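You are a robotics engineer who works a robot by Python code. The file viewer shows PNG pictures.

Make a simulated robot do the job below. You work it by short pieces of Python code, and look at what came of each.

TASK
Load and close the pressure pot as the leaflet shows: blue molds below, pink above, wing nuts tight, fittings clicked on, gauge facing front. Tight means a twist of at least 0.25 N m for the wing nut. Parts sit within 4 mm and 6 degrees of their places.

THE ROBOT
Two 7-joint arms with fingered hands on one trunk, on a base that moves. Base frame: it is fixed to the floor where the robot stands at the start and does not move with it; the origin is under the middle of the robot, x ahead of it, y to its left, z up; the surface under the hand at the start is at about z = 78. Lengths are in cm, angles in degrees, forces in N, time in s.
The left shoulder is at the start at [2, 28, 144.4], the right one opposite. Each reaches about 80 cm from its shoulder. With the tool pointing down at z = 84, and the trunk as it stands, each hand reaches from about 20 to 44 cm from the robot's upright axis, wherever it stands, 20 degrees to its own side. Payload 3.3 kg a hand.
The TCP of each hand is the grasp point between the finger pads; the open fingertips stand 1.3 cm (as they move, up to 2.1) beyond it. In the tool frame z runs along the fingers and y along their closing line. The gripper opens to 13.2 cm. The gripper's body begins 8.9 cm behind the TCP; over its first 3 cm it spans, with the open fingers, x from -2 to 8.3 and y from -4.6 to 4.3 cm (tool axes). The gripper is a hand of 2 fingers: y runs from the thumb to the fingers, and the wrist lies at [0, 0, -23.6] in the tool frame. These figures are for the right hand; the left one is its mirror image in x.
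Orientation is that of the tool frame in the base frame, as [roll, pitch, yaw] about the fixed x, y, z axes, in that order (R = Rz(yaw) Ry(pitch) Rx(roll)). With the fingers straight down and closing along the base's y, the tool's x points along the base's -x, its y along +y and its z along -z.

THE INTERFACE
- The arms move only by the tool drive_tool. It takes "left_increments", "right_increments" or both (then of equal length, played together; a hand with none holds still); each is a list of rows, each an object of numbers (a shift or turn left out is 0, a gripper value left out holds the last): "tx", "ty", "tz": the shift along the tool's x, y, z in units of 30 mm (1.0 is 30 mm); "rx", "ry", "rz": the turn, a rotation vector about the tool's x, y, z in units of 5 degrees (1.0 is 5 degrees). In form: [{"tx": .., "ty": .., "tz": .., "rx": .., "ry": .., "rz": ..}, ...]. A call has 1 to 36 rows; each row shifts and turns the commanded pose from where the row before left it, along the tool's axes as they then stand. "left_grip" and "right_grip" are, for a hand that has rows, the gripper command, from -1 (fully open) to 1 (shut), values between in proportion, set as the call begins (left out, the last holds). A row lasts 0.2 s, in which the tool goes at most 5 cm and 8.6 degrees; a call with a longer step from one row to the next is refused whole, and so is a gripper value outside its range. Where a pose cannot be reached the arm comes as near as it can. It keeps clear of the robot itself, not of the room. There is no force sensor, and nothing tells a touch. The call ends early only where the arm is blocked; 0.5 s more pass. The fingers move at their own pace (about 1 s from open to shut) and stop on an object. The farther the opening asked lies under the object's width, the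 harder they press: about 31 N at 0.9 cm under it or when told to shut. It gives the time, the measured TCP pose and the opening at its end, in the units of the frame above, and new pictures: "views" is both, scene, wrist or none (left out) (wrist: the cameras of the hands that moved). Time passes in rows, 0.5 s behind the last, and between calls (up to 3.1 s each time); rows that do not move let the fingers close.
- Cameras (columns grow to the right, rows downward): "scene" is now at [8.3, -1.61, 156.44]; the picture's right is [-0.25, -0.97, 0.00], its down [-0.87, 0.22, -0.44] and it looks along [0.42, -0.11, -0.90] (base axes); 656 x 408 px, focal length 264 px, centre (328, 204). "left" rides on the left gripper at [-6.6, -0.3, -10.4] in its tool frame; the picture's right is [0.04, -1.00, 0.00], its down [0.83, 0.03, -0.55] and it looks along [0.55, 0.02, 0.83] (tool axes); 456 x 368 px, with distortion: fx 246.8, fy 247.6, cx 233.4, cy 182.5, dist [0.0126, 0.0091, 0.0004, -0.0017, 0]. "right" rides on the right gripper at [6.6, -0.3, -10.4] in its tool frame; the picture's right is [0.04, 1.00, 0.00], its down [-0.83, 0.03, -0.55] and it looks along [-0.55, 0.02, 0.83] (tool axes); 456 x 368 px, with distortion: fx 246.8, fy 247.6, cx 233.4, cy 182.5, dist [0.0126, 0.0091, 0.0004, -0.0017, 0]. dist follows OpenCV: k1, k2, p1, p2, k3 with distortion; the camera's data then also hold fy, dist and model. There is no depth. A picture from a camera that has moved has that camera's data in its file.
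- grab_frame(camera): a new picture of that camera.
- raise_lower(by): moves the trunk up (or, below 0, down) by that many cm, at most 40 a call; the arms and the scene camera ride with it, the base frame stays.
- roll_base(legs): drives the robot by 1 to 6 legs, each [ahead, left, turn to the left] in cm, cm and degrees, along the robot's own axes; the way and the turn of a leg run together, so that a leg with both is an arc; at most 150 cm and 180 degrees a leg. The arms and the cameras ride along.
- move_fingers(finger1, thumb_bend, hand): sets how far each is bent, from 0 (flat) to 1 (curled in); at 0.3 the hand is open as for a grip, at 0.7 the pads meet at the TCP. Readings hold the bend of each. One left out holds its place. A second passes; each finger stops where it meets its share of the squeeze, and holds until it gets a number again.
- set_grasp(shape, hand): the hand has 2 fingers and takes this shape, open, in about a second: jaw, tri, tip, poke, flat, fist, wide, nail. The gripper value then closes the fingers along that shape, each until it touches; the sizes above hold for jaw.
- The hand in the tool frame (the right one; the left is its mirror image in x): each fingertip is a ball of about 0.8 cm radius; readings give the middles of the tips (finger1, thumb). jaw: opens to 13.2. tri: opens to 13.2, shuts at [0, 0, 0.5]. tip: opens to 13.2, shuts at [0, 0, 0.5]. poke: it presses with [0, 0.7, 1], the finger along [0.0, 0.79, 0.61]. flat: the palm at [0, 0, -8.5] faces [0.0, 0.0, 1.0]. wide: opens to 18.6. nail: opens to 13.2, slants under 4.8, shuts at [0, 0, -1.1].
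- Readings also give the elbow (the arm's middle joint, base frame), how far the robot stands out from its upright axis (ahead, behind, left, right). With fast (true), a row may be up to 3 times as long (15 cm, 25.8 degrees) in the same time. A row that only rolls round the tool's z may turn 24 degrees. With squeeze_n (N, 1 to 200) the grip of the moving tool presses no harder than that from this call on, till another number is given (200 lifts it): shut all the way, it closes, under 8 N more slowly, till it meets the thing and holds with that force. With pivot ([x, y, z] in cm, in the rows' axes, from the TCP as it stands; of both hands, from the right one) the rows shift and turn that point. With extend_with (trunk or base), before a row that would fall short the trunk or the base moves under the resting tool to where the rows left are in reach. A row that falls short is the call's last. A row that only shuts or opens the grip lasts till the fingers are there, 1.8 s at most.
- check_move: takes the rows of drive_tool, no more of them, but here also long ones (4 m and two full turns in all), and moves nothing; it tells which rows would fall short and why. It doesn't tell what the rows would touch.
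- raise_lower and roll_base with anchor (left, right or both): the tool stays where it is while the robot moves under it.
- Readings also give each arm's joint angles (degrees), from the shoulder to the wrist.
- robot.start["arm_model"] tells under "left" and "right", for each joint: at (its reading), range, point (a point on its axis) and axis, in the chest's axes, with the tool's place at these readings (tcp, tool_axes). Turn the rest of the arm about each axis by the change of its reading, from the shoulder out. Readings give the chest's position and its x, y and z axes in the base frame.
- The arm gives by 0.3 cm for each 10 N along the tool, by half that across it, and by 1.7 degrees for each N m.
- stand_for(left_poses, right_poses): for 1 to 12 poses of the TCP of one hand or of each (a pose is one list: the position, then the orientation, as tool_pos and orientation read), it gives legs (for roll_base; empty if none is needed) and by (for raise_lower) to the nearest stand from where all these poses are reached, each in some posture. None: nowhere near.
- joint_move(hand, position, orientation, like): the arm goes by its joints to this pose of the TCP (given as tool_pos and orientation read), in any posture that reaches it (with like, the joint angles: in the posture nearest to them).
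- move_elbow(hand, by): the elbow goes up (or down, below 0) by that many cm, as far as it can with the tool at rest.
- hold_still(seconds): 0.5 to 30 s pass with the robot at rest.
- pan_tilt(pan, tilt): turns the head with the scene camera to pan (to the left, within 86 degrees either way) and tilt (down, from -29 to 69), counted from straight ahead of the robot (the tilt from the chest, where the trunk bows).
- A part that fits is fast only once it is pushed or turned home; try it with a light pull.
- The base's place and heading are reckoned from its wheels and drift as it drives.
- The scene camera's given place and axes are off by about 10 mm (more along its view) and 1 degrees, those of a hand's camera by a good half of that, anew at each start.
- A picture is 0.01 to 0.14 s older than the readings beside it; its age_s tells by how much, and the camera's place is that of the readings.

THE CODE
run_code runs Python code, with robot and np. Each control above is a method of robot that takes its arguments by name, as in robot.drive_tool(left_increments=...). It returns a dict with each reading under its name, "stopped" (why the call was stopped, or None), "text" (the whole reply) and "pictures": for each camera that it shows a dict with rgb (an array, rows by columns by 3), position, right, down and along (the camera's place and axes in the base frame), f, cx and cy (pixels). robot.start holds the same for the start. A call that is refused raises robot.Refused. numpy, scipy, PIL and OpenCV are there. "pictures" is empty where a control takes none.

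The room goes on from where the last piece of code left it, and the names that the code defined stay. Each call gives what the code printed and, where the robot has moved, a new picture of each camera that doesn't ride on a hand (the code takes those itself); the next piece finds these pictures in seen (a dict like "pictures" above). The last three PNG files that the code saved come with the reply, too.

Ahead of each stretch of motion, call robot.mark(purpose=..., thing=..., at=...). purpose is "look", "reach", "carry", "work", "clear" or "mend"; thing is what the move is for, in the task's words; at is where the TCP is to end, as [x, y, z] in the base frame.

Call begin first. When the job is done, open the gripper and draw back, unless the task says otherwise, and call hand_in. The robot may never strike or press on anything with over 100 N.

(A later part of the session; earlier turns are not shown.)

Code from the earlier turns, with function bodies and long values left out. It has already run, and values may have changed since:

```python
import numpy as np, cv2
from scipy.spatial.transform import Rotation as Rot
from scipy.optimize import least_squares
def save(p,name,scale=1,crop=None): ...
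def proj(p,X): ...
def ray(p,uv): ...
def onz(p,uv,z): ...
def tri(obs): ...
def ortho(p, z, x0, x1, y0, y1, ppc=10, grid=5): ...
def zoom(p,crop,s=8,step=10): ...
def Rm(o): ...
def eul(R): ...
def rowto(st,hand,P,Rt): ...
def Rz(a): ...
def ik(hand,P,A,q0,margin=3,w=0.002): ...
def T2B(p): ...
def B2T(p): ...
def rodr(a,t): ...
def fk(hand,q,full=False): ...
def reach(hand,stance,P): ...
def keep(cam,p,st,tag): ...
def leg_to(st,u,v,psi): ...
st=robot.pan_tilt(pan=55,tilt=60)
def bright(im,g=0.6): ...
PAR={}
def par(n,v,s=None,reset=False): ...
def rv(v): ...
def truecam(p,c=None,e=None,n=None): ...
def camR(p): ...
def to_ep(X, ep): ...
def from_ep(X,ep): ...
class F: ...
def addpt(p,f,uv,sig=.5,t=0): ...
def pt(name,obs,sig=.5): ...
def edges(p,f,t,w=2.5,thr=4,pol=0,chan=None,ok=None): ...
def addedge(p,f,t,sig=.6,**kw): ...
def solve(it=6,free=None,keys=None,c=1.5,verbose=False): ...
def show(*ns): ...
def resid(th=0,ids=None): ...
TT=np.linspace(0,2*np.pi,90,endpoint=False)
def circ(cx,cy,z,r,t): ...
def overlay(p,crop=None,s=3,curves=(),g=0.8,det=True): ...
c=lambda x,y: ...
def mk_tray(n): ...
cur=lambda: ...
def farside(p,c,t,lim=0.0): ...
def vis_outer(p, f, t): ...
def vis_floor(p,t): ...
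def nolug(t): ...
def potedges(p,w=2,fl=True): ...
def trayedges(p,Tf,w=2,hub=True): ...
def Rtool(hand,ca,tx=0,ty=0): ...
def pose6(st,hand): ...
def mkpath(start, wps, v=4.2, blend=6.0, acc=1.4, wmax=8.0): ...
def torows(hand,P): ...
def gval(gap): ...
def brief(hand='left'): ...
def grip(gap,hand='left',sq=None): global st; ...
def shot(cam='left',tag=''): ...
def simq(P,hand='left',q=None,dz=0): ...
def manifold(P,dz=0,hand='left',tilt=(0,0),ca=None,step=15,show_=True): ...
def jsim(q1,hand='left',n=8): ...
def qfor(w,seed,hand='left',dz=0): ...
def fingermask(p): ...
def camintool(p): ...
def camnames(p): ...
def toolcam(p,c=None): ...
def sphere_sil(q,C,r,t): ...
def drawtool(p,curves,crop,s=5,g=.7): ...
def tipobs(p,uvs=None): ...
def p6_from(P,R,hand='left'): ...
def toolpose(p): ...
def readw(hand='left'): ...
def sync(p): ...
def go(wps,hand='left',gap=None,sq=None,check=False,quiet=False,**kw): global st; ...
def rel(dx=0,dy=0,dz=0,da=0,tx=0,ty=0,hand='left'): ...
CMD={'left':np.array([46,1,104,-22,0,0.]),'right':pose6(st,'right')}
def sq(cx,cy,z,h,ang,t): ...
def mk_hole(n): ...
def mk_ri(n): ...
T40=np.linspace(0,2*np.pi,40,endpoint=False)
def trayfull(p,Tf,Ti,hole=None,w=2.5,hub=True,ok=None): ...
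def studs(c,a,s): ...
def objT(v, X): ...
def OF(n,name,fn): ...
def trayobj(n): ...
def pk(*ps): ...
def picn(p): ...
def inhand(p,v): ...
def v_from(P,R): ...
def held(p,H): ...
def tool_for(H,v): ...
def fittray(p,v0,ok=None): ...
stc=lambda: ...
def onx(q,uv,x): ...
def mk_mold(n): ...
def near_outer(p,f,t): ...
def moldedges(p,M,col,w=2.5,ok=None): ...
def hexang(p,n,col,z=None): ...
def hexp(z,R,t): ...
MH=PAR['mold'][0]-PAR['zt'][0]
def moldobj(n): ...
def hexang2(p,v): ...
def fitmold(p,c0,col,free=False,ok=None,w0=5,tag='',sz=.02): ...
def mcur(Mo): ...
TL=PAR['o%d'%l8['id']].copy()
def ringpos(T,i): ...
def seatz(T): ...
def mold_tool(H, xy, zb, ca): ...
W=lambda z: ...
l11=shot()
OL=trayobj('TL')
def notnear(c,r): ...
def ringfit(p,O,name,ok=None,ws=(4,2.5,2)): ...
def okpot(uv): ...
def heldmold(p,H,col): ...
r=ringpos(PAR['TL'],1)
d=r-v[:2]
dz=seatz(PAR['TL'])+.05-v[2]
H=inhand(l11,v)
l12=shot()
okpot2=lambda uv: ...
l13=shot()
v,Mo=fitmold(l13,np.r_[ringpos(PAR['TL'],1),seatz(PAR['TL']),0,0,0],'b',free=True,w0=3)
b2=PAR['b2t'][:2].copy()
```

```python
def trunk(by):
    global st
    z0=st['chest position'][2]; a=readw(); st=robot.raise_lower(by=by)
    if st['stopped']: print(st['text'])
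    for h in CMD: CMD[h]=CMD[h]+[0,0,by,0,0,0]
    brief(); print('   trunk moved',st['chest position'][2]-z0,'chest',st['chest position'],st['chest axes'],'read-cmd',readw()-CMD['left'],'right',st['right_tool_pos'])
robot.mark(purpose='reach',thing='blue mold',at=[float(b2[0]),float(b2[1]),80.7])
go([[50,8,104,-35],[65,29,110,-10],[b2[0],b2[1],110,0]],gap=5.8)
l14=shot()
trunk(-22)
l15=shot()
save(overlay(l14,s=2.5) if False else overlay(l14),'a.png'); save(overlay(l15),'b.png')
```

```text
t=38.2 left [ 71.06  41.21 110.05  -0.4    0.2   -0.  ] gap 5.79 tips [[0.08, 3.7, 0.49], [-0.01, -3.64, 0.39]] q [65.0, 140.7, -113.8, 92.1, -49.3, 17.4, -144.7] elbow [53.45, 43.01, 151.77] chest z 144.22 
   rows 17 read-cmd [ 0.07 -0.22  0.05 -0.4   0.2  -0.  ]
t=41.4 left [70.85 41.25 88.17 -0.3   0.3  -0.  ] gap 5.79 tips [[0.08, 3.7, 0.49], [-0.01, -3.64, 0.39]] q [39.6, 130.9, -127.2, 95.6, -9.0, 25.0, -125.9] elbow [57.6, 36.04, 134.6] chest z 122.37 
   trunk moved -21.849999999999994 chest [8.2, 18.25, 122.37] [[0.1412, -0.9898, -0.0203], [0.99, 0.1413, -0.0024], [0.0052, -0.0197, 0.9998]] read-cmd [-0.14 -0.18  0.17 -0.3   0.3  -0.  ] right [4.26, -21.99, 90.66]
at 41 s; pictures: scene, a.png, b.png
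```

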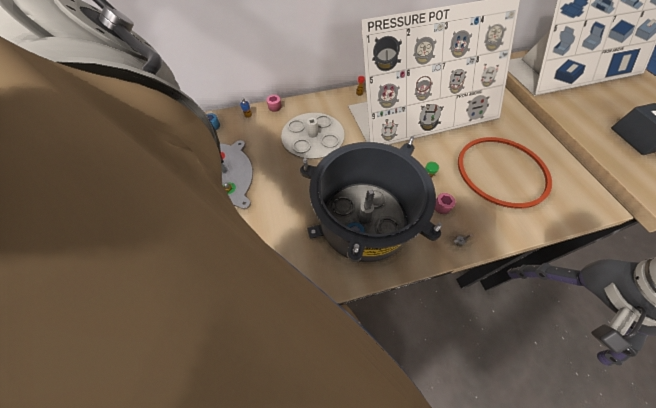

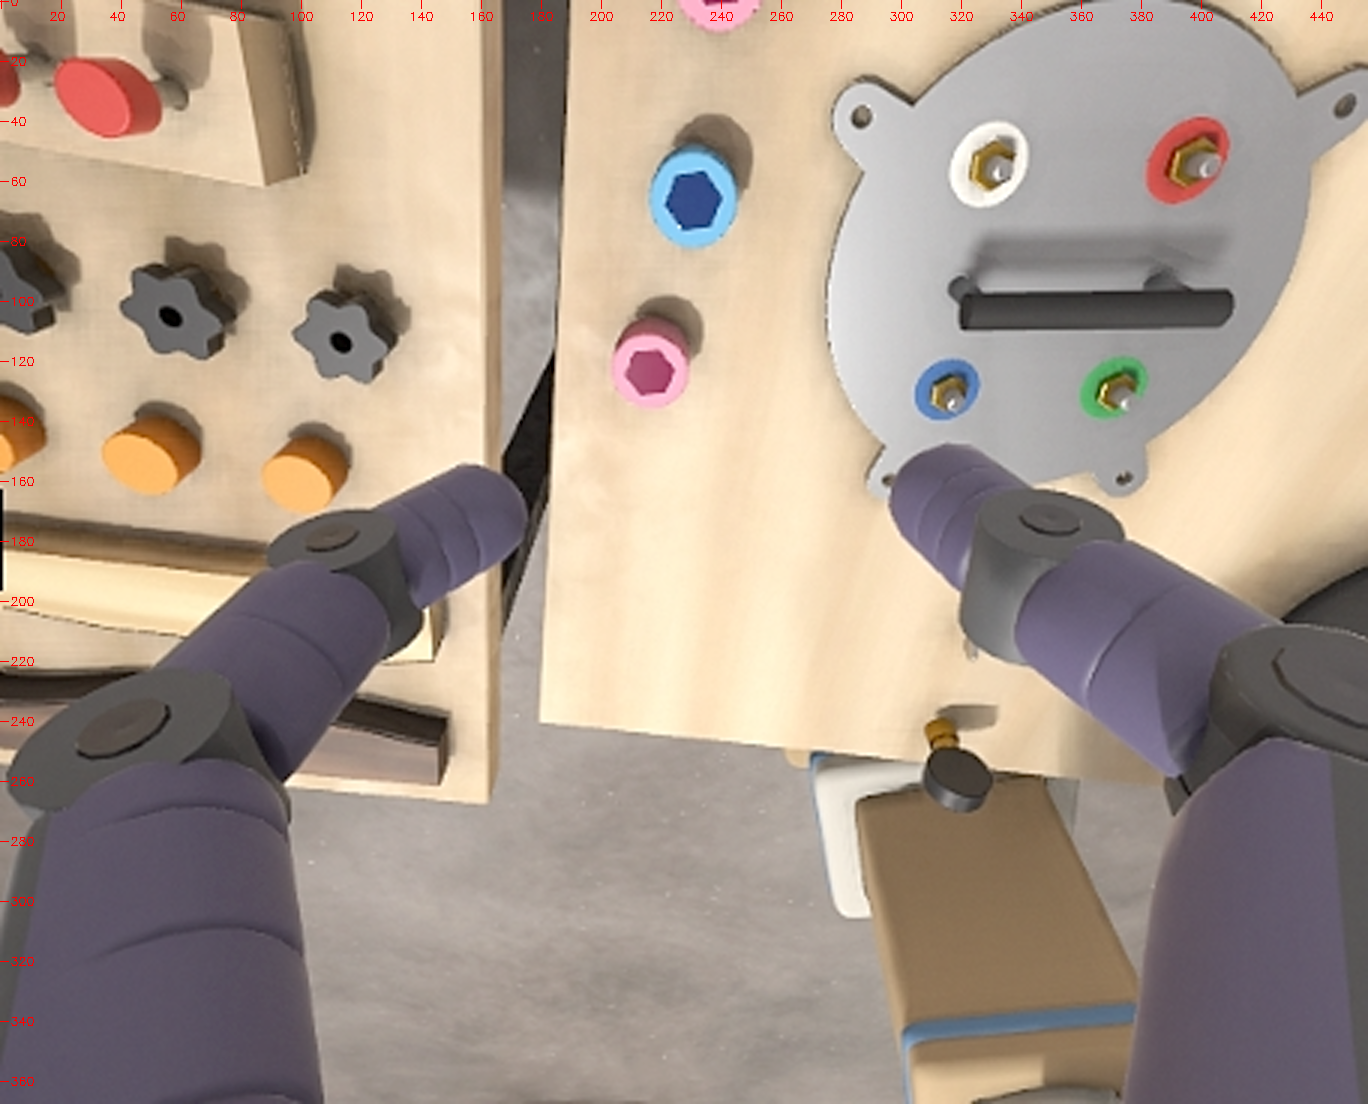

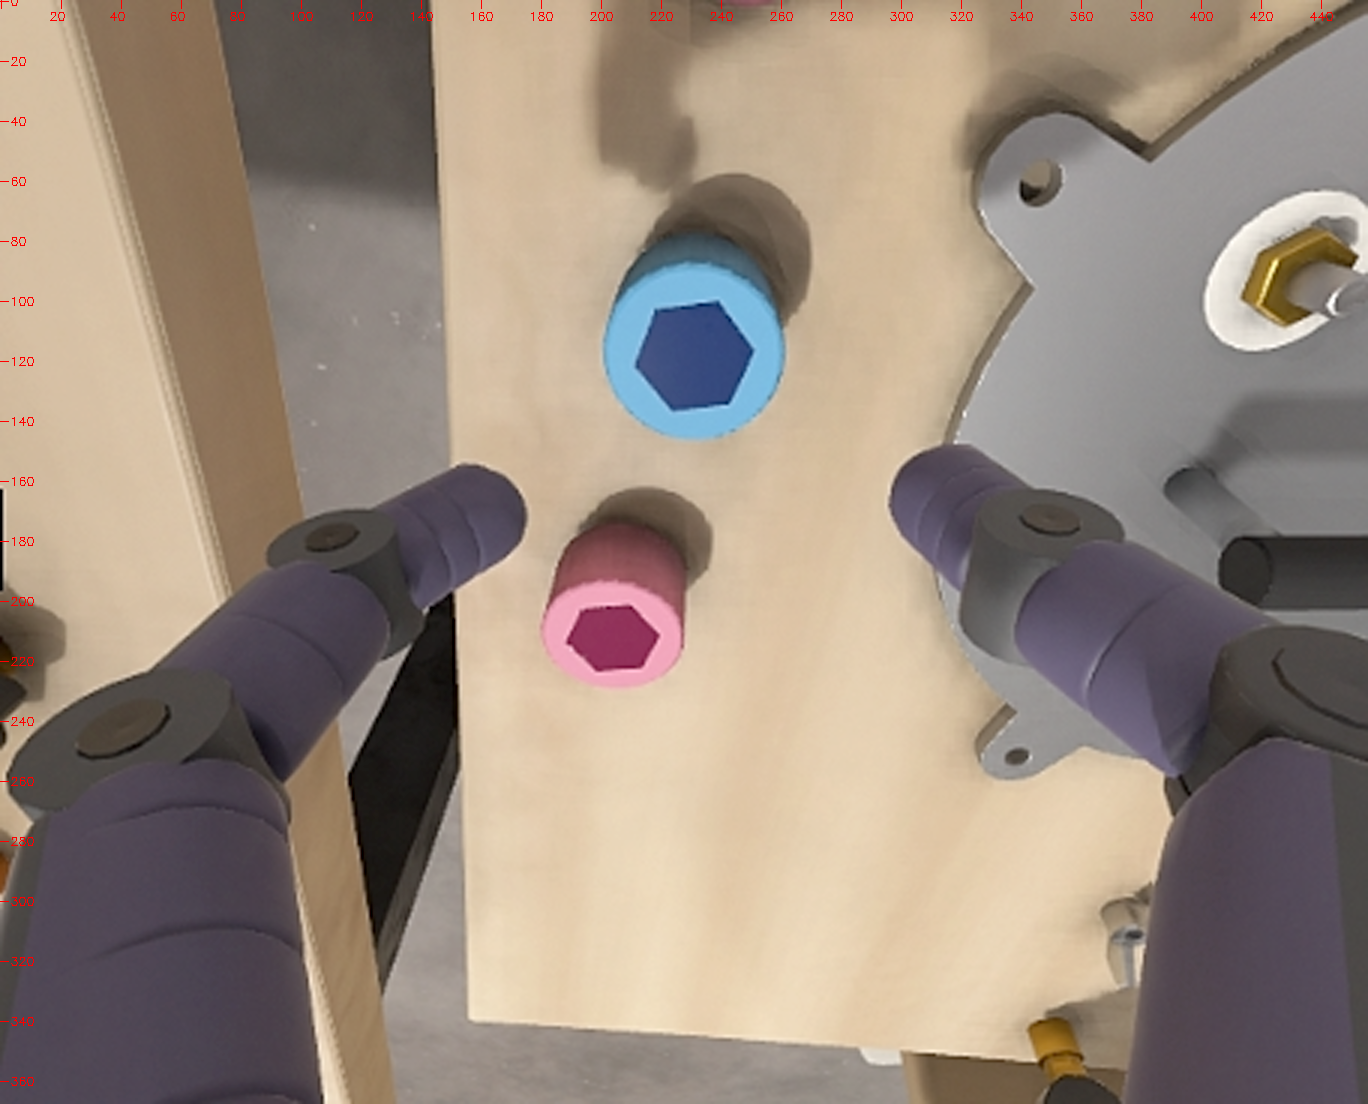

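```python
s4=shot('scene')
acc=np.mean([robot.grab_frame(camera='scene')['pictures']['scene']['rgb'].astype(float) for i in range(6)],0)
save(acc,'a.png',9,(360,0,520,145))
ZT0=PAR['zt'][0]
def tablemold(p,xy,col,w0=5,tag=''):
    return fitmold(p,np.r_[xy[:2],ZT0,0,0,0],col,w0=w0,tag=tag)
v,Mo=tablemold(l15,b2,'b'); print('b2',v,tablemold(l14,b2,'b')[0])
p2=onz(truecam(l15),(203.5,212.5),ZT0+MH); p2=tablemold(l15,p2,'p',3,'p2')[0]; print('p2',p2,tablemold(l14,p2,'p',3,'p2')[0])
sync(l15)
go([([v[0],v[1],80.72,0],2.4)])
l16=shot(); v,Mo=tablemold(l16,v,'b'); H=inhand(l16,v); print(H[0])
save(overlay(l16,(60,60,400,300),3,curves=mcur(Mo)),'b.png')
```

```text
b2 [ 71.03  41.52  78.1  -25.44  -0.     0.  ] [ 71.17  41.52  78.08 -25.47   0.     0.  ]
p2 [ 62.75  44.37  78.09 -27.76  -0.    -0.  ] [ 62.9   44.36  78.08 -26.44   0.     0.  ]
sync: seen-cmd [-0.08 -0.19  0.26 -0.42  0.32 -0.08]  read-cmd [-0.14 -0.18  0.17 -0.3   0.3  -0.  ]
t=42.9 left [70.96 41.64 80.68  0.2   0.2   0.3 ] gap 5.79 tips [[0.08, 3.7, 0.49], [-0.01, -3.64, 0.39]] q [55.2, 121.0, -143.2, 86.5, -5.3, 21.1, -124.3] elbow [59.71, 35.84, 128.62] chest z 122.37 
   rows 5 read-cmd [-0.07  0.12 -0.04  0.2   0.2   0.3 ]
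[ 0.03 -0.01  2.55]
at 43 s; pictures: scene, a.png, b.png
```

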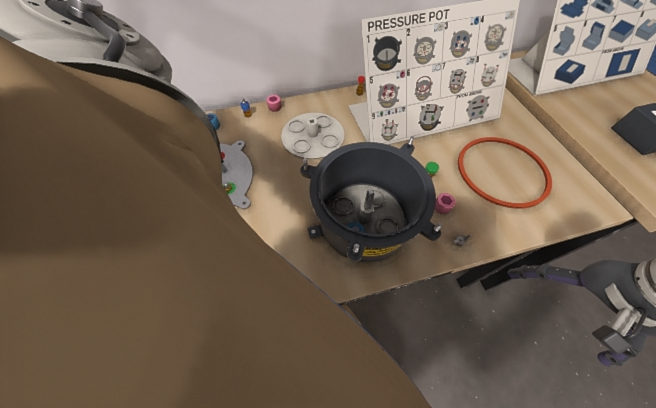

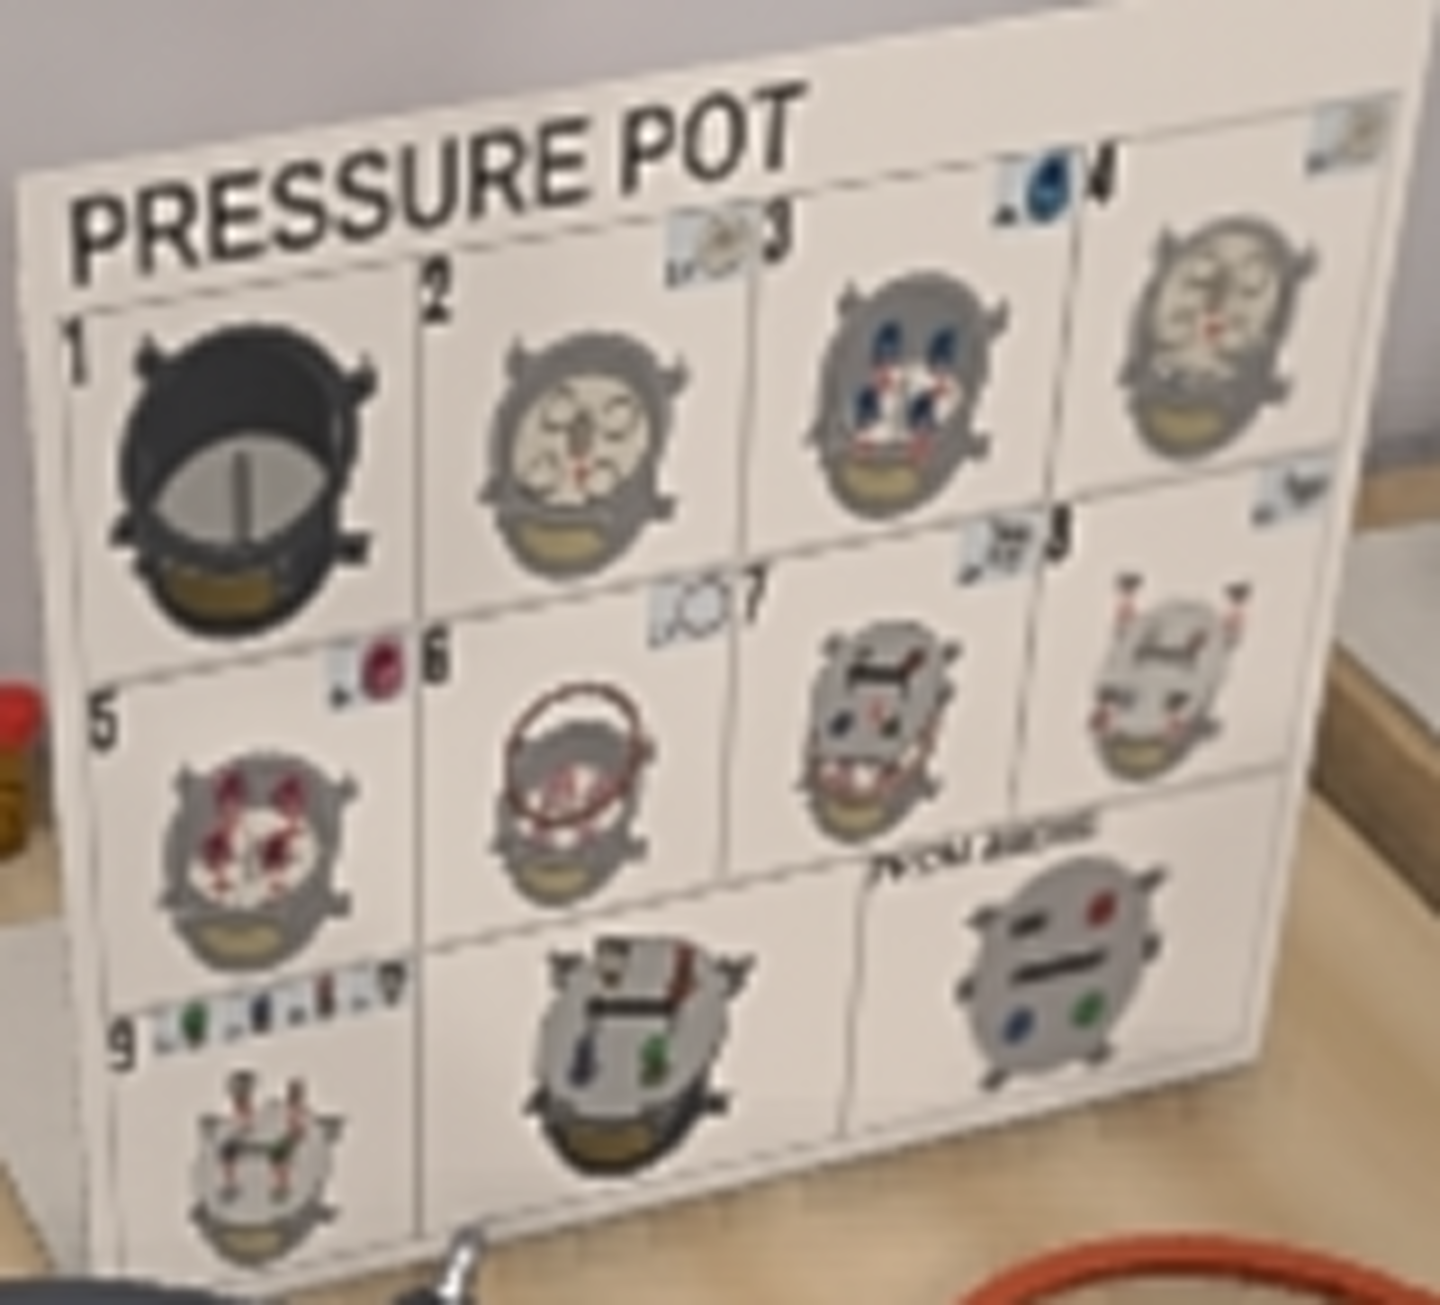

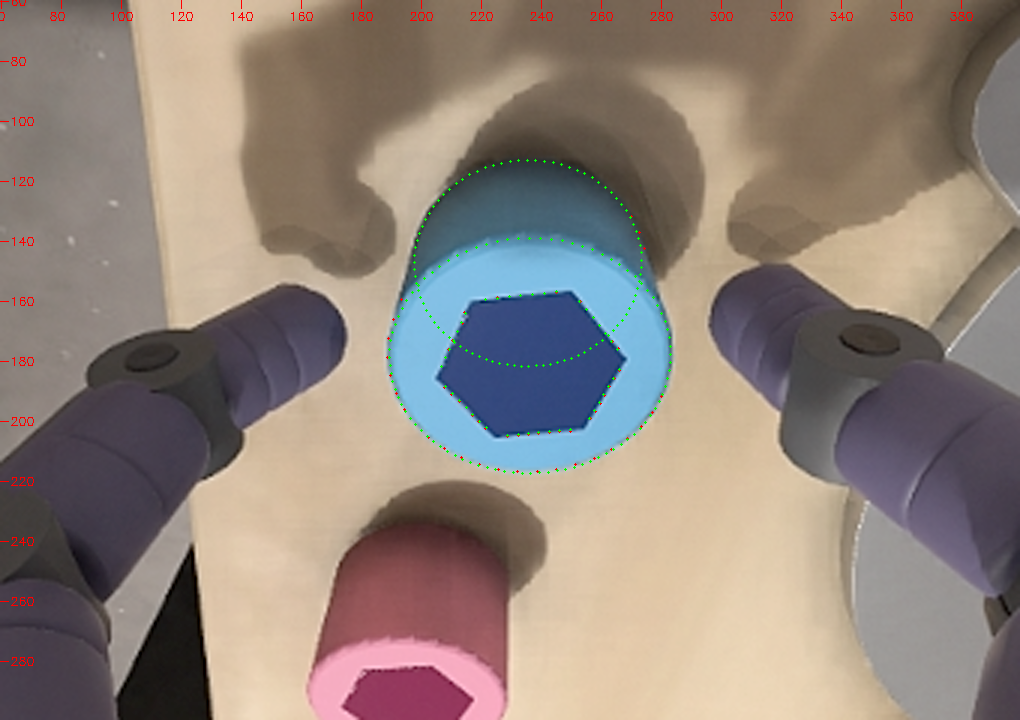

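```python
def gripmold(p,v,col,sq=15):
    H=inhand(p,v); grip(0,sq=sq); p2=shot(); v=held(p2,(H[0]*[1,0,1]+[0,.05,0],H[1])); v,Mo=tablemold(p2,v,col,3); H=inhand(p2,v); print('in hand',H[0]); sync(p2)
    return p2,H,Mo
l17,H,Mo=gripmold(l16,v,'b')
TL=PAR['TL'].copy(); r=ringpos(TL,0); zs=seatz(TL)
for ca in (-146.8,-142):
    W=lambda z:mold_tool(H,r,z,ca)
    wps=[(rel(-1,-1,8),3),[58,17,97,-75],W(94.9),(W(zs+1.6),2.6)]
    P=go(wps,check=True,blend=[4,10,2.5]); print(np.round(simq(P)[::3]))
```

```text
t=44.2 left [70.94 41.66 80.63  0.2   0.2   0.3 ] gap 3.84 tips [[0.02, 2.66, 0.44], [-0.06, -2.72, 0.43]] q [55.3, 121.0, -143.3, 86.5, -5.3, 21.1, -124.3] elbow [59.59, 36.41, 128.42] chest z 122.36 
in hand [ 0.04 -0.02  2.5 ]
sync: seen-cmd [ 0.06  0.23 -0.11  0.11  0.19  0.24]  read-cmd [-0.09  0.14 -0.09  0.2   0.2   0.3 ]
27 rows; left hand would fall short: row 12, 13, 14, 15 (row 12: joint 2, 4 at its end (1 is at the shoulder); short by 0.8 cm and 2.0 degrees; another posture of the arm reaches the last pose; with extend_with the robot looks for a place from which the rows are in reach)
[[  71.   42.   81.    0.   55.  120. -143.   86.   -6.   21. -124.    0.    0.   60.   36.  128.]
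 [  70.   41.   87.   -1.   39.  130. -126.   98.   -9.   22. -125.    0.    0.   58.   36.  135.]
 [  66.   33.   91.  -24.   25.  137. -109.  118.  -11.   14. -139.    0.    0.   56.   33.  140.]
 [  62.   26.   94.  -48.   16.  143.  -91.  134.  -15.    9. -149.    0.    0.   55.   29.  143.]
 [  58.   18.   96.  -72.   13.  144.  -67.  141.  -25.   10. -154.    1.    1.   55.   27.  144.]
 [  53.   11.   97.  -96.   -4.  144.  -38.  141.  -25.   14. -154.    3.    4.   55.   19.  145.]
 [  48.    3.   97. -120.  -19.  144.   -2.  141.  -33.   14. -152.    2.    3.   55.   13.  143.]
 [  42.   -4.   97. -144.  -36.  144.   31.  137.  -47.   13. -158.    0.    0.   54.    7.  140.]
 [  41.   -5.   90. -147.  -57.  144.   35.  131.  -49.   -1. -163.    0.    0.   55.    1.  133.]
 [  41.   -5.   84. -147.  -63.  144.   27.  128.  -39.   -8. -169.    2.    2.   55.    0.  131.]]
27 rows; left hand would fall short: row 13, 14, 15 (row 13: joint 2, 4 at its end (1 is at the shoulder); short by 3.1 cm and 8.0 degrees; another posture of the arm reaches the last pose; with extend_with the robot looks for a place from which the rows are in reach)
[[  71.   42.   81.    0.   55.  120. -143.   86.   -6.   21. -124.    0.    0.   60.   36.  128.]
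 [  70.   41.   87.   -1.   40.  130. -127.   98.   -9.   22. -125.    0.    0.   58.   36.  134.]
 [  66.   34.   91.  -23.   26.  137. -110.  118.  -11.   15. -138.    0.    0.   56.   33.  140.]
 [  63.   26.   94.  -46.   17.  143.  -92.  133.  -15.    9. -148.    0.    0.   55.   30.  143.]
 [  59.   19.   96.  -70.   15.  144.  -69.  141.  -25.   10. -153.    1.    1.   55.   28.  144.]
 [  54.   11.   97.  -93.   -3.  144.  -39.  141.  -25.   14. -153.    3.    4.   55.   20.  145.]
 [  48.    3.   97. -117.  -19.  144.   -2.  141.  -33.   14. -149.    2.    3.   55.   13.  143.]
 [  42.   -5.   97. -140.  -37.  144.   32.  137.  -48.   13. -154.    0.    0.   54.    6.  140.]
 [  41.   -5.   89. -142.  -57.  144.   35.  131.  -49.   -1. -158.    0.    0.   55.    1.  133.]
 [  41.   -5.   84. -142.  -63.  144.   27.  127.  -39.   -8. -165.    2.    2.   55.    0.  131.]]
at 44 s; pictures: scene
```

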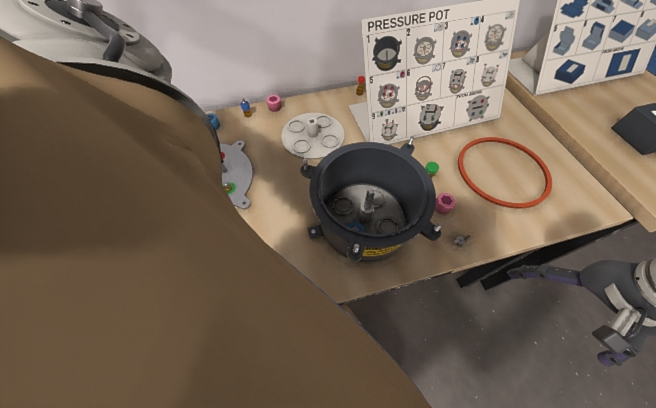

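```python
ca=-143
W=lambda z:mold_tool(H,r,z,ca)
for name,wps,bl in [('wide low',[(rel(0,0,6),3),[74,20,89,-50],[58,0,97,-105],W(94.9),(W(zs+1.6),2.6)],[3,10,8,2.5]),
            ('low',[(rel(0,0,6),3),[66,14,88,-60],[53,-4,97.5,-110],W(94.9),(W(zs+1.6),2.6)],[3,10,6,2.5]),
            ('low2',[(rel(0,0,5),3),[68,10,88,-40],[53,-6,97.5,-100],W(94.9),(W(zs+1.6),2.6)],[2,10,6,2.5]),
            ('wide high',[(rel(0,0,8),3),[76,15,96,-50],[58,-4,97.5,-105],W(94.9),(W(zs+1.6),2.6)],[3,10,8,2.5])]:
    print(name); P=go(wps,check=True,blend=bl); print(np.round(simq(P)[::4]))
```

```text
wide low
26 rows; every row is in reach
[[  71.   42.   81.    0.   55.  120. -143.   86.   -6.   21. -124.    0.    0.   60.   36.  128.]
 [  72.   36.   87.  -13.   34.  127. -117.   99.  -11.   21. -131.    0.    0.   59.   34.  135.]
 [  73.   22.   89.  -45.   18.  124.  -83.  106.  -24.   18. -147.    0.    0.   61.   28.  136.]
 [  66.   10.   93.  -77.    5.  126.  -49.  120.  -37.   14. -156.    0.    0.   61.   24.  138.]
 [  56.    0.   97. -108.  -16.  136.  -10.  129.  -39.   16. -157.    0.    0.   58.   15.  141.]
 [  43.   -5.   97. -140.  -36.  144.   29.  135.  -47.   14. -156.    0.    0.   54.    7.  140.]
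 [  41.   -5.   87. -143.  -63.  144.   36.  129.  -48.   -5. -160.    0.    0.   55.    0.  131.]]
low
26 rows; every row is in reach
[[  71.   42.   81.    0.   55.  120. -143.   86.   -6.   21. -124.    0.    0.   60.   36.  128.]
 [  70.   36.   87.  -13.   34.  128. -117.  104.  -11.   18. -131.    0.    0.   59.   34.  135.]
 [  67.   21.   88.  -45.   22.  124.  -84.  119.  -26.    6. -142.    0.    0.   61.   29.  136.]
 [  62.    8.   91.  -76.    9.  117.  -39.  127.  -51.    5. -147.    0.    0.   63.   24.  134.]
 [  53.   -3.   97. -108.  -24.  132.    7.  128.  -49.   16. -150.    0.    0.   59.   13.  139.]
 [  42.   -5.   97. -140.  -37.  144.   31.  135.  -48.   14. -156.    0.    0.   54.    6.  140.]
 [  41.   -5.   87. -143.  -63.  144.   36.  129.  -48.   -5. -160.    0.    0.   55.    0.  131.]]
low2
28 rows; every row is in reach
[[  71.   42.   81.    0.   55.  120. -143.   86.   -6.   21. -124.    0.    0.   60.   36.  128.]
 [  70.   34.   86.   -9.   35.  127. -115.  104.  -14.   16. -126.    0.    0.   59.   34.  134.]
 [  69.   18.   87.  -30.   25.  120.  -76.  114.  -36.    8. -126.    0.    0.   62.   29.  134.]
 [  63.    5.   91.  -60.   14.  103.  -28.  119.  -71.    4. -134.    0.    0.   65.   24.  128.]
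 [  55.   -4.   96.  -92.  -28.  124.   15.  123.  -59.   15. -140.    0.    0.   61.   14.  136.]
 [  46.   -6.   97. -124.  -35.  137.   27.  130.  -52.   16. -151.    0.    0.   57.    9.  139.]
 [  41.   -5.   92. -143.  -51.  144.   35.  133.  -49.    4. -158.    0.    0.   55.    3.  136.]
 [  41.   -5.   84. -143.  -63.  144.   27.  127.  -39.   -8. -166.    2.    2.   55.    0.  131.]]
wide high
27 rows; every row is in reach
[[  71.   42.   81.    0.   55.  120. -143.   86.   -6.   21. -124.    0.    0.   60.   36.  128.]
 [  72.   38.   90.   -6.   33.  131. -118.   98.  -11.   25. -127.    0.    0.   58.   34.  136.]
 [  75.   22.   94.  -36.   12.  131.  -79.  104.  -21.   27. -137.    0.    0.   59.   27.  139.]
 [  70.    9.   96.  -68.   -6.  135.  -47.  111.  -26.   26. -147.    0.    0.   58.   20.  141.]
 [  59.   -2.   97. -100.  -20.  144.  -18.  121.  -26.   23. -152.    0.    0.   55.   13.  143.]
 [  46.   -5.   97. -132.  -31.  144.   18.  133.  -42.   16. -156.    0.    0.   54.    8.  141.]
 [  41.   -5.   90. -143.  -57.  144.   35.  131.  -49.   -1. -159.    0.    0.   55.    1.  133.]]
at 44 s; pictures: scene
```

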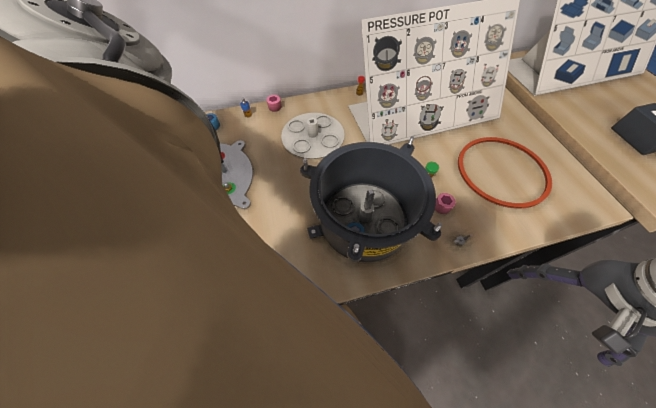

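```python
def jsim(q1,hand='left',n=8,q0=None):
    q0=np.array(st[hand+'_joint angles'] if q0 is None else q0); C=np.array(st['chest position']); A=np.array(st['chest axes']).T
    for s in np.linspace(0,1,n+1):
        p,a,pts,_=fk(hand,q0+(np.array(q1)-q0)*s,True); print('  ',np.round(A@p+C),'tilt',round(np.degrees(np.arccos(min(1,-(A@a)[2,2])))),'elbow',np.round(A@pts[3]+C))
P=mkpath(CMD['left'],[rel(0,0,10)]); qa=simq(P)[-1][4:11]; print(qa)
qb,e,a=qfor(W(96),[126,46,-125,135,-68,12,-157]); print(qb,e,a); jsim(qb,q0=qa)
P=mkpath(W(96),[W(zs)]); print(np.round(simq(P,q=qb)))
# alternative: lower the elbow first, then rows
q1=qfor(CMD['left'],[80,135,-128,82,-45,10,-148])[0]; print(q1)
P=mkpath(CMD['left'],[(rel(0,0,6),3),[68,14,88,-60],[53,-4,97.5,-110],W(94.9),(W(zs+1.6),2.6)],blend=[3,10,6,2.5]); print(np.round(simq(P,q=q1)[::3]))
```

```text
[  35.62  133.08 -123.78   95.96   -9.36   28.29 -125.03]
[ 129.85   45.78 -123.26  134.91  -69.39   15.86 -156.95] 6.809890494930553e-05 4.986210330642581e-05
   [71. 42. 91.] tilt 0 elbow [ 57.  36. 136.]
   [64. 31. 83.] tilt 16 elbow [ 60.  35. 130.]
   [57. 20. 80.] tilt 28 elbow [ 63.  33. 125.]
   [49. 12. 80.] tilt 37 elbow [ 64.  28. 122.]
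   [44.  5. 83.] tilt 41 elbow [ 65.  23. 120.]
   [40.  1. 87.] tilt 38 elbow [ 65.  17. 121.]
   [38. -1. 90.] tilt 30 elbow [ 64.  11. 124.]
   [39. -3. 94.] tilt 17 elbow [ 61.   8. 129.]
   [41. -5. 98.] tilt 0 elbow [ 58.   6. 135.]
[[  41.   -5.   99. -143.  130.   46. -123.  135.  -69.   16. -157.    0.    0.   58.    6.  135.]
 [  41.   -5.   97. -143.  128.   46. -124.  135.  -69.   14. -157.    0.    0.   58.    5.  134.]
 [  41.   -5.   95. -143.  124.   45. -125.  134.  -67.    9. -157.    0.    0.   58.    4.  133.]
 [  41.   -5.   92. -143.  118.   44. -127.  133.  -65.    3. -159.    0.    0.   58.    3.  131.]
 [  41.   -5.   88. -143.  111.   43. -130.  130.  -62.   -4. -161.    0.    0.   57.    2.  129.]
 [  41.   -5.   85. -143.  105.   42. -131.  126.  -58.   -9. -163.    0.    0.   57.    1.  126.]
 [  41.   -5.   83. -143.  102.   41. -132.  123.  -56.  -11. -165.    0.    0.   57.    0.  125.]
 [  41.   -5.   82. -143.  100.   41. -132.  122.  -55.  -12. -166.    0.    0.   57.    0.  124.]]
[  80.5   134.97 -128.1    82.09  -45.72   12.85 -148.24]
[[  71.   42.   81.    0.   81.  135. -128.   82.  -46.   13. -148.    0.    0.   55.   43.  124.]
 [  71.   39.   87.   -5.   69.  139. -114.   93.  -51.   14. -147.    0.    0.   54.   43.  129.]
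 [  70.   28.   87.  -29.   64.  131. -103.  108.  -53.    6. -149.    0.    0.   57.   40.  129.]
 [  68.   18.   88.  -53.   61.  118.  -88.  115.  -62.    2. -153.    0.    0.   61.   34.  128.]
 [  63.    8.   91.  -76.   63.  103.  -70.  122.  -81.    1. -154.    0.    0.   64.   28.  125.]
 [  56.   -1.   96. -100.  -20.  118.    9.  128.  -63.   12. -151.    0.    0.   62.   17.  134.]
 [  48.   -5.   97. -124.  -33.  134.   25.  131.  -54.   15. -154.    0.    0.   58.   10.  138.]
 [  41.   -5.   95. -143.  -45.  144.   35.  134.  -49.    9. -157.    0.    0.   54.    4.  138.]
 [  41.   -5.   87. -143.  -63.  144.   36.  129.  -48.   -5. -160.    0.    0.   55.    0.  131.]]
at 44 s; pictures: none, as the robot has not moved
```

```python
def probe(wps,bl,extra=[[31,-12,83,-120]]):
    P=mkpath(CMD['left'],wps,blend=bl); n=len(P)-1; P=np.vstack([P]+[np.r_[e,np.zeros(6-len(e))] for e in extra]); rows=torows('left',P)
    print(n,robot.check_move(left_increments=rows[:36])['text'].split('\n')[0])
for name,wps,bl in [('wide low',[(rel(0,0,6),3),[74,20,89,-50],[58,0,97,-105],W(94.9),(W(zs+1.6),2.6)],[3,10,8,2.5]),
            ('low',[(rel(0,0,6),3),[66,14,88,-60],[53,-4,97.5,-110],W(94.9),(W(zs+1.6),2.6)],[3,10,6,2.5]),
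            ('low2',[(rel(0,0,5),3),[68,10,88,-40],[53,-6,97.5,-100],W(94.9),(W(zs+1.6),2.6)],[2,10,6,2.5]),
            ('inner low',[(rel(0,0,5),3),[56,22,86,-50],[52,4,97.5,-100],W(94.9),(W(zs+1.6),2.6)],[2,8,6,2.5])]:
    print(name); probe(wps,bl)
manifold([70,28,87],0,step=10);
```

```text
wide low
26 left hand would fall short: row 27 (row 27: joint 1, 2 at its end (1 is at the shoulder); short by 12.4 cm and 23.0 degrees; another posture of the arm reaches the last pose; with extend_with the robot looks for a place from which the rows are in reach)
low
26 left hand would fall short: row 27 (row 27: joint 1, 2 at its end (1 is at the shoulder); short by 12.5 cm and 23.0 degrees; another posture of the arm reaches the last pose; with extend_with the robot looks for a place from which the rows are in reach)
low2
28 left hand would fall short: row 29 (row 29: joint 1, 2 at its end (1 is at the shoulder); short by 12.6 cm and 23.0 degrees; another posture of the arm reaches the last pose; with extend_with the robot looks for a place from which the rows are in reach)
inner low
26 left hand would fall short: row 10, 11, 12, 13, 14, 15, 16, 17, 18, 19, 20, 21, 22, 23, 24, 25, 26, 27 (row 10: joint 4 at its end (1 is at the shoulder); short by 3.0 cm and 7.0 degrees; another posture of the arm reaches the last pose; with extend_with the robot looks for a place from which the rows are in reach)
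[70, 28, 87] 0 
 [[ -3 123 -95 110   9  13  99  62  24 136]
 [-49 123 -85 108  47   8  86  63  14 131]
 [131  57  95 108  46   8  86  63  14 131]]
at 44 s; pictures: scene
```

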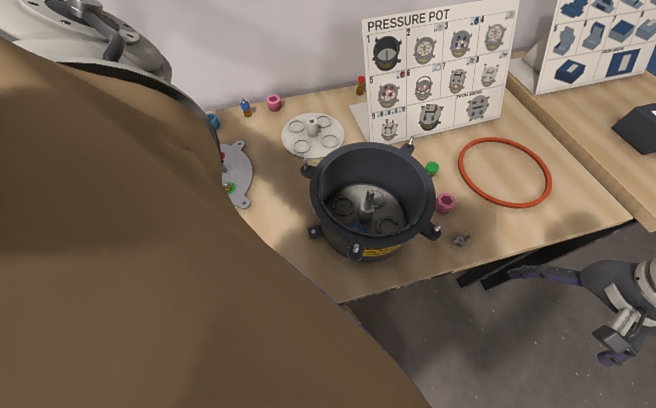

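```python
def byj5(w,j5,seed=(85,110,-115,105,0),dz=0,hand='left'):
    C=np.array(st['chest position'])+[0,0,dz]; A=np.array(st['chest axes']).T; w=np.r_[w,np.zeros(6-len(w))]; pc=A.T@(w[:3]-C); Rt=A.T@Rtool(hand,*w[3:])
    def f(x):
        p,a=fk(hand,np.r_[x[:4],j5,x[4:]]); return np.r_[p-pc,Rot.from_matrix(a@Rt.T).as_rotvec()*30]
    r=least_squares(f,np.r_[seed,w[3]-100]); q=np.r_[r.x[:4],j5,r.x[4:]]; return np.r_[q,np.linalg.norm(r.fun),A@fk(hand,q,True)[2][3]+C]
for w in [[71,41.5,80.7,0],[71,38,86,-5],[70,28,87,-29],[68,18,88,-53],[63,8,91,-76],[56,-1,96,-100]]:
    print(w)
    for j5 in (-50,-60,-70,-80): print('    ',np.round(byj5(w,j5)))
for w,j5 in [([71,41.5,80.7,0],-60),([71,38,86,-5],-65),([70,28,87,-29],-70)]:
    q1=byj5(w,j5)[:7]
    wps=[[68,14,88,-60],[53,-4,97.5,-110],W(94.9),(W(zs+1.6),2.6)]
    if w[2]<82: wps=[rel(0,0,6)]+wps
    P=mkpath(np.r_[w,0,0],wps,blend=5); print(np.round(simq(P,q=q1)[::3]))
```

```text
[71, 41.5, 80.7, 0]
     [  83.  137. -126.   82.  -50.   10. -151.    0.   55.   43.  123.]
     [  91.  140. -120.   80.  -60.    5. -157.    0.   54.   44.  121.]
     [  99.  143. -114.   77.  -70.   -2. -163.    0.   53.   45.  118.]
     [ 108.  145. -106.   73.  -80.  -11. -169.    0.   52.   44.  115.]
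[71, 38, 86, -5]
     [  70.  137. -114.   94.  -50.   13. -145.    0.   55.   42.  128.]
     [  78.  139. -111.   93.  -60.    9. -149.    0.   54.   44.  126.]
     [  86.  141. -107.   91.  -70.    4. -154.    0.   53.   44.  123.]
     [  95.  143. -102.   88.  -80.   -3. -158.    0.   53.   45.  120.]
[70, 28, 87, -29]
     [  61.  130. -103.  108.  -50.    7. -148.    0.   58.   39.  130.]
     [  72.  131. -103.  107.  -60.    4. -152.    0.   57.   40.  127.]
     [  82.  132. -102.  105.  -70.    1. -155.    0.   57.   41.  124.]
     [  92.  134. -102.  104.  -80.   -4. -157.    0.   56.   42.  121.]
[68, 18, 88, -53]
     [  44.  119.  -83.  116.  -50.    5. -151.    0.   61.   32.  131.]
     [  59.  119.  -88.  115.  -60.    3. -154.    0.   61.   34.  128.]
     [  74.  119.  -93.  114.  -70.   -0. -156.    0.   61.   36.  125.]
     [  89.  119.  -99.  113.  -80.   -3. -158.    0.   61.   36.  122.]
[63, 8, 91, -76]
     [   8.  117.  -40.  124.  -50.    6. -149.    0.   63.   24.  134.]
     [  20.  111.  -43.  124.  -60.    5. -151.    0.   63.   26.  131.]
     [  36.  106.  -52.  123.  -70.    3. -152.    0.   64.   27.  128.]
     [  61.  103.  -69.  122.  -80.    1. -153.    0.   64.   28.  125.]
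[56, -1, 96, -100]
     [ -19.  128.   -1.  127.  -50.   14. -149.    0.   60.   15.  138.]
     [ -20.  121.    7.  127.  -60.   13. -150.    0.   62.   16.  136.]
     [ -23.  114.   17.  126.  -70.   12. -151.    0.   63.   17.  133.]
     [ -32.  107.   32.  126.  -80.   10. -152.    0.   64.   17.  129.]
[[  71.   42.   81.    0.   91.  140. -120.   80.  -60.    5. -157.    0.    0.   54.   44.  121.]
 [  71.   39.   87.   -6.   81.  142. -108.   92.  -66.    7. -154.    0.    0.   53.   44.  125.]
 [  70.   28.   87.  -30.   80.  133. -102.  107.  -68.    1. -154.    0.    0.   57.   41.  125.]
 [  68.   17.   88.  -53.   79.  117.  -95.  112.  -73.   -1. -156.    0.    0.   61.   35.  124.]
 [  63.    8.   91.  -76.   65.  103.  -72.  122.  -81.    1. -154.    0.    0.   64.   28.  125.]
 [  56.   -0.   95.  -99.  -19.  116.    8.  128.  -65.   11. -151.    0.    0.   63.   17.  134.]
 [  49.   -4.   97. -123.  -32.  133.   24.  131.  -55.   16. -154.    0.    0.   58.   10.  138.]
 [  42.   -5.   95. -142.  -45.  144.   34.  134.  -49.    8. -157.    0.    0.   54.    4.  138.]
 [  41.   -5.   87. -143.  -63.  144.   36.  129.  -48.   -5. -160.    0.    0.   55.    0.  131.]]
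[[  71.   38.   86.   -5.   82.  140. -109.   92.  -65.    6. -152.    0.    0.   54.   44.  125.]
 [  70.   32.   87.  -19.   80.  136. -105.  102.  -66.    3. -152.    0.    0.   55.   43.  125.]
 [  69.   21.   87.  -43.   79.  124.  -98.  111.  -70.   -0. -154.    0.    0.   60.   38.  125.]
 [  66.   12.   89.  -67.   79.  108.  -89.  117.  -79.   -1. -157.    0.    0.   63.   31.  124.]
 [  59.    3.   94.  -90.    2.  101.   -6.  127.  -80.    6. -152.    0.    0.   65.   22.  128.]
 [  52.   -4.   97. -114.  -30.  127.   22.  128.  -60.   16. -153.    0.    0.   60.   13.  137.]
 [  43.   -5.   97. -137.  -38.  140.   33.  134.  -52.   14. -156.    0.    0.   56.    7.  139.]
 [  41.   -5.   89. -143.  -57.  144.   35.  131.  -49.   -1. -159.    0.    0.   55.    1.  133.]
 [  41.   -5.   84. -143.  -63.  144.   27.  127.  -39.   -8. -166.    2.    2.   55.    0.  131.]]
[[  70.   28.   87.  -29.   82.  132. -102.  105.  -70.    1. -155.    0.    0.   57.   41.  124.]
 [  69.   22.   87.  -43.   81.  124.  -99.  111.  -72.   -1. -155.    0.    0.   60.   38.  124.]
 [  66.   12.   89.  -67.   82.  108.  -90.  117.  -81.   -2. -157.    0.    0.   63.   31.  123.]
 [  59.    3.   94.  -90.    0.  103.   -5.  127.  -78.    6. -152.    0.    0.   65.   22.  128.]
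 [  52.   -4.   97. -114.  -30.  127.   21.  128.  -59.   16. -153.    0.    0.   60.   13.  137.]
 [  43.   -5.   97. -137.  -38.  140.   32.  134.  -52.   14. -156.    0.    0.   56.    7.  139.]
 [  41.   -5.   89. -143.  -57.  144.   35.  131.  -49.   -1. -159.    0.    0.   55.    1.  133.]
 [  41.   -5.   84. -143.  -63.  144.   27.  127.  -39.   -8. -166.    2.    2.   55.    0.  131.]]
at 44 s; pictures: none, as the robot has not moved
```

```python
robot.mark(purpose='carry',thing='blue mold',at=[float(x) for x in W(zs)[:3]])
st=robot.move_elbow(hand='left',by=-8); brief(); print(readw()-CMD['left'])
for name,wps,bl in [('wide low',[(rel(0,0,5),3),[78,25,85.7,-35],[74,2,86.5,-70],[54,-5,97.5,-110],W(94.9),(W(zs+1.6),2.6)],[2,8,6,6,2.5]),
            ('mid',[(rel(0,0,6.5),3),[70,6,87.5,-65],[53,-5,97.5,-110],W(94.9),(W(zs+1.6),2.6)],[2,6,6,2.5])]:
    print(name); probe(wps,bl); print(np.round(simq(mkpath(CMD['left'],wps,blend=bl))[::3]))
```

```text
t=45.5 left [70.97 41.69 80.65  0.1   0.1   0.2 ] gap 3.84 tips [[0.0, 2.43, 0.45], [-0.06, -2.72, 0.43]] q [91.8, 140.3, -120.6, 78.2, -60.4, 5.3, -158.6] elbow [52.94, 43.78, 121.23] chest z 122.67 
[-0.12 -0.06  0.04 -0.01 -0.09 -0.04]
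wide low
27 left hand would fall short: row 28 (row 28: joint 1, 2 at its end (1 is at the shoulder); short by 12.6 cm and 23.0 degrees; another posture of the arm reaches the last pose; with extend_with the robot looks for a place from which the rows are in reach)
[[  71.   42.   81.    0.   92.  140. -121.   78.  -61.    5. -158.    0.    0.   54.   44.  121.]
 [  72.   39.   86.   -6.   84.  138. -110.   85.  -66.    7. -157.    0.    0.   55.   43.  124.]
 [  77.   27.   86.  -30.   82.  120. -106.   83.  -67.    7. -165.    0.    0.   61.   37.  124.]
 [  76.   14.   86.  -51.   81.  104. -100.   84.  -71.    4. -169.    0.    0.   64.   29.  123.]
 [  73.    3.   87.  -71.  -28.  105.   -4.   88.  -57.   14. -164.    0.    0.   65.   19.  128.]
 [  62.   -2.   93.  -93.  -27.  115.    5.  111.  -59.   13. -160.    0.    0.   63.   16.  133.]
 [  52.   -5.   97. -116.  -31.  130.   20.  126.  -56.   16. -155.    0.    0.   59.   11.  138.]
 [  43.   -5.   97. -140.  -38.  143.   32.  135.  -49.   14. -156.    0.    0.   55.    6.  140.]
 [  41.   -5.   90. -143.  -58.  144.   35.  131.  -49.   -1. -159.    0.    0.   55.    1.  134.]
 [  41.   -5.   84. -143.  -63.  144.   26.  127.  -38.   -8. -166.    2.    2.   55.    0.  131.]]
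mid
27 left hand would fall short: row 28 (row 28: joint 1, 2 at its end (1 is at the shoulder); short by 12.6 cm and 23.0 degrees; another posture of the arm reaches the last pose; with extend_with the robot looks for a place from which the rows are in reach)
[[  71.   42.   81.    0.   92.  140. -121.   78.  -61.    5. -158.    0.    0.   54.   44.  121.]
 [  71.   41.   87.   -2.   82.  142. -108.   87.  -67.    8. -155.    0.    0.   53.   45.  125.]
 [  71.   28.   87.  -24.   81.  132. -103.  103.  -69.    2. -152.    0.    0.   57.   41.  125.]
 [  70.   16.   87.  -47.   81.  113.  -97.  105.  -73.   -1. -153.    0.    0.   62.   33.  124.]
 [  68.    5.   89.  -70.   80.   95.  -88.  103.  -81.   -1. -160.    0.    0.   65.   25.  123.]
 [  59.   -1.   94.  -94.  -23.  113.    8.  120.  -65.   10. -153.    0.    0.   63.   17.  132.]
 [  50.   -5.   97. -117.  -33.  130.   24.  127.  -57.   16. -154.    0.    0.   59.   11.  137.]
 [  42.   -5.   97. -141.  -40.  142.   34.  135.  -51.   13. -156.    0.    0.   55.    6.  139.]
 [  41.   -5.   89. -143.  -58.  144.   35.  131.  -49.   -2. -159.    0.    0.   55.    1.  133.]
 [  41.   -5.   84. -143.  -63.  144.   26.  127.  -38.   -8. -166.    2.    2.   55.    0.  131.]]
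at 45 s; pictures: scene
```

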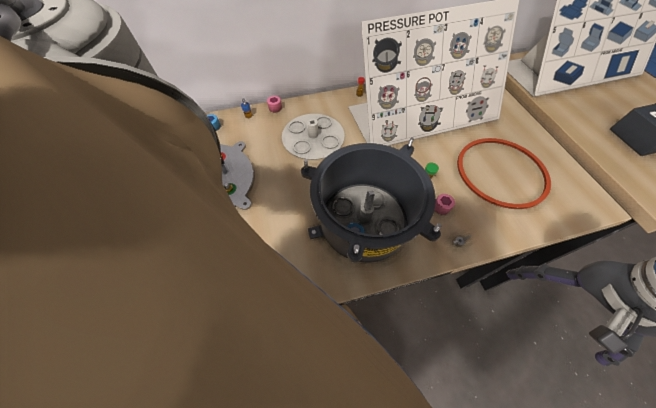

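```python
for name,wps,bl in [('wide late',[(rel(0,0,5),3),[77,24,85.7,-5],[73,0,86.5,-30],[54,-6,97.5,-85],W(94.9),(W(zs+1.6),2.6)],[2,8,5,6,2.5]),
            ('mid lean',[(rel(0,0,6.5),3),[68,8,88,-35,-10,4],[52,-4,97.5,-95,-7,4],W(94.9),(W(zs+1.6),2.6)],[2,6,6,2.5])]:
    print(name); probe(wps,bl); print(np.round(simq(mkpath(CMD['left'],wps,blend=bl))[::3]))
```

```text
wide late
32 every row is in reach
[[  71.   42.   81.    0.   92.  140. -121.   78.  -61.    5. -158.    0.    0.   54.   44.  121.]
 [  72.   39.   86.   -1.   85.  139. -110.   86.  -67.    6. -151.    0.    0.   54.   44.  124.]
 [  76.   27.   86.   -5.   87.  122. -106.   86.  -71.    3. -139.    0.    0.   60.   37.  123.]
 [  75.   14.   86.  -15.   89.  105. -104.   86.  -74.    2. -132.    0.    0.   64.   30.  122.]
 [  73.    2.   87.  -29.   90.   86. -103.   80.  -76.    2. -132.    0.    0.   65.   20.  122.]
 [  65.   -2.   91.  -53.  119.   80. -126.   99.  -81.    3. -133.    0.    0.   65.   17.  125.]
 [  57.   -5.   96.  -77.  130.   69. -131.  114.  -81.   10. -134.    0.    0.   64.   14.  129.]
 [  51.   -6.   97. -100.  129.   61. -127.  124.  -78.   13. -140.    0.    0.   62.   11.  131.]
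 [  45.   -5.   97. -124.  127.   54. -124.  131.  -74.   13. -149.    0.    0.   60.    8.  133.]
 [  41.   -5.   95. -143.  121.   46. -123.  134.  -69.    7. -157.    0.    0.   58.    4.  132.]
 [  41.   -5.   87. -143.  107.   44. -128.  128.  -62.   -7. -162.    0.    0.   58.    1.  127.]]
mid lean
30 left hand would fall short: row 31 (row 31: joint 1, 2 at its end (1 is at the shoulder); short by 12.5 cm and 23.0 degrees; another posture of the arm reaches the last pose; with extend_with the robot looks for a place from which the rows are in reach)
[[  71.   42.   81.    0.   92.  140. -121.   78.  -61.    5. -158.    0.    0.   54.   44.  121.]
 [  71.   41.   87.   -1.   82.  142. -108.   87.  -67.    8. -154.    0.    0.   53.   45.  125.]
 [  70.   28.   87.  -14.   84.  135. -103.  103.  -70.    5. -145.    0.    0.   56.   42.  124.]
 [  69.   16.   88.  -27.   87.  121. -100.  108.  -70.    3. -138.    0.    0.   61.   37.  123.]
 [  65.    6.   90.  -46.   89.  107.  -96.  114.  -74.    2. -138.    0.    0.   64.   30.  123.]
 [  59.    1.   94.  -70.   73.   96.  -70.  125.  -81.    3. -138.    0.    0.   65.   25.  124.]
 [  52.   -3.   97.  -94.  -19.  115.   13.  131.  -60.   10. -139.    0.    0.   63.   18.  134.]
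 [  47.   -5.   97. -117.  -31.  130.   24.  135.  -53.   11. -146.    0.    0.   59.   11.  138.]
 [  42.   -5.   97. -140.  -39.  143.   33.  135.  -49.   13. -155.    0.    0.   55.    6.  140.]
 [  41.   -5.   89. -143.  -58.  144.   35.  131.  -49.   -1. -159.    0.    0.   55.    1.  133.]
 [  41.   -5.   84. -143.  -63.  144.   26.  127.  -38.   -8. -166.    2.    2.   55.    0.  131.]]
at 45 s; pictures: scene
```

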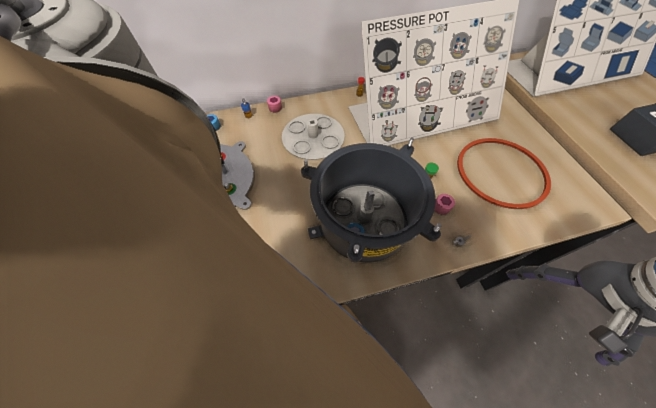

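```python
go([(rel(0,0,5.3),3),[77,24,86,-5],[73,0,86.5,-30],[54,-6,97.5,-85],W(94.9),(W(zs+1.6),2.6)],blend=[2,8,5,6,2.5])
def aimring(i,name,O,col,ok=okpot):
    global H
    p=shot(); ringfit(p,O,name,ok); v,Mo=heldmold(p,H,col); T=PAR[name]; r=ringpos(T,i)
    print('pic',PAR[picn(p)],name,T[:4]); print('ring-mold',r-v[:2],'dz',seatz(T)-v[2],'in hand',inhand(p,v)[0],H[0]); H=inhand(p,v); sync(p)
    save(overlay(p,(20,0,456,240),3,curves=mcur(Mo)+[f(TT) for f in O[1]],g=.7),'a.png')
    return p,np.r_[r-v[:2],seatz(T)-v[2]]
l18,d=aimring(0,'TL',OL,'b')
```

```text
t=52.3 left [  41.36   -5.51   83.37 -142.6    -0.22   -0.54] gap 3.83 tips [[0.0, 2.43, 0.45], [-0.06, -2.72, 0.43]] q [100.3, 43.1, -127.7, 125.8, -60.6, -12.6, -163.5] elbow [57.3, 0.29, 124.52] chest z 122.49 
   rows 32 read-cmd [-0.07 -0.29 -0.14  0.4  -0.21 -0.24]
Traceback (most recent call last):
  File "code56", line 9, in <module>
    l18,d=aimring(0,'TL',OL,'b')
          ~~~~~~~^^^^^^^^^^^^^^^
  File "code56", line 5, in aimring
    p=shot(); ringfit(p,O,name,ok); v,Mo=heldmold(p,H,col); T=PAR[name]; r=ringpos(T,i)
                                         ~~~~~~~~^^^^^^^^^
  File "code44", line 12, in heldmold
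    v,Mo=fitmold(p,held(p,H),col,free=False,w0=3); return v,Mo
         ~~~~~~~^^^^^^^^^^^^^^^^^^^^^^^^^^^^^^^^^
  File "code42", line 17, in fitmold
    moldedges(p,Mo,col,w,ok); solve(3,free=[n],keys=ks())
                              ~~~~~^^^^^^^^^^^^^^^^^^^^^^
ValueError: zero-size array to reduction operation maximum which has no identity
at 52 s; pictures: scene
```

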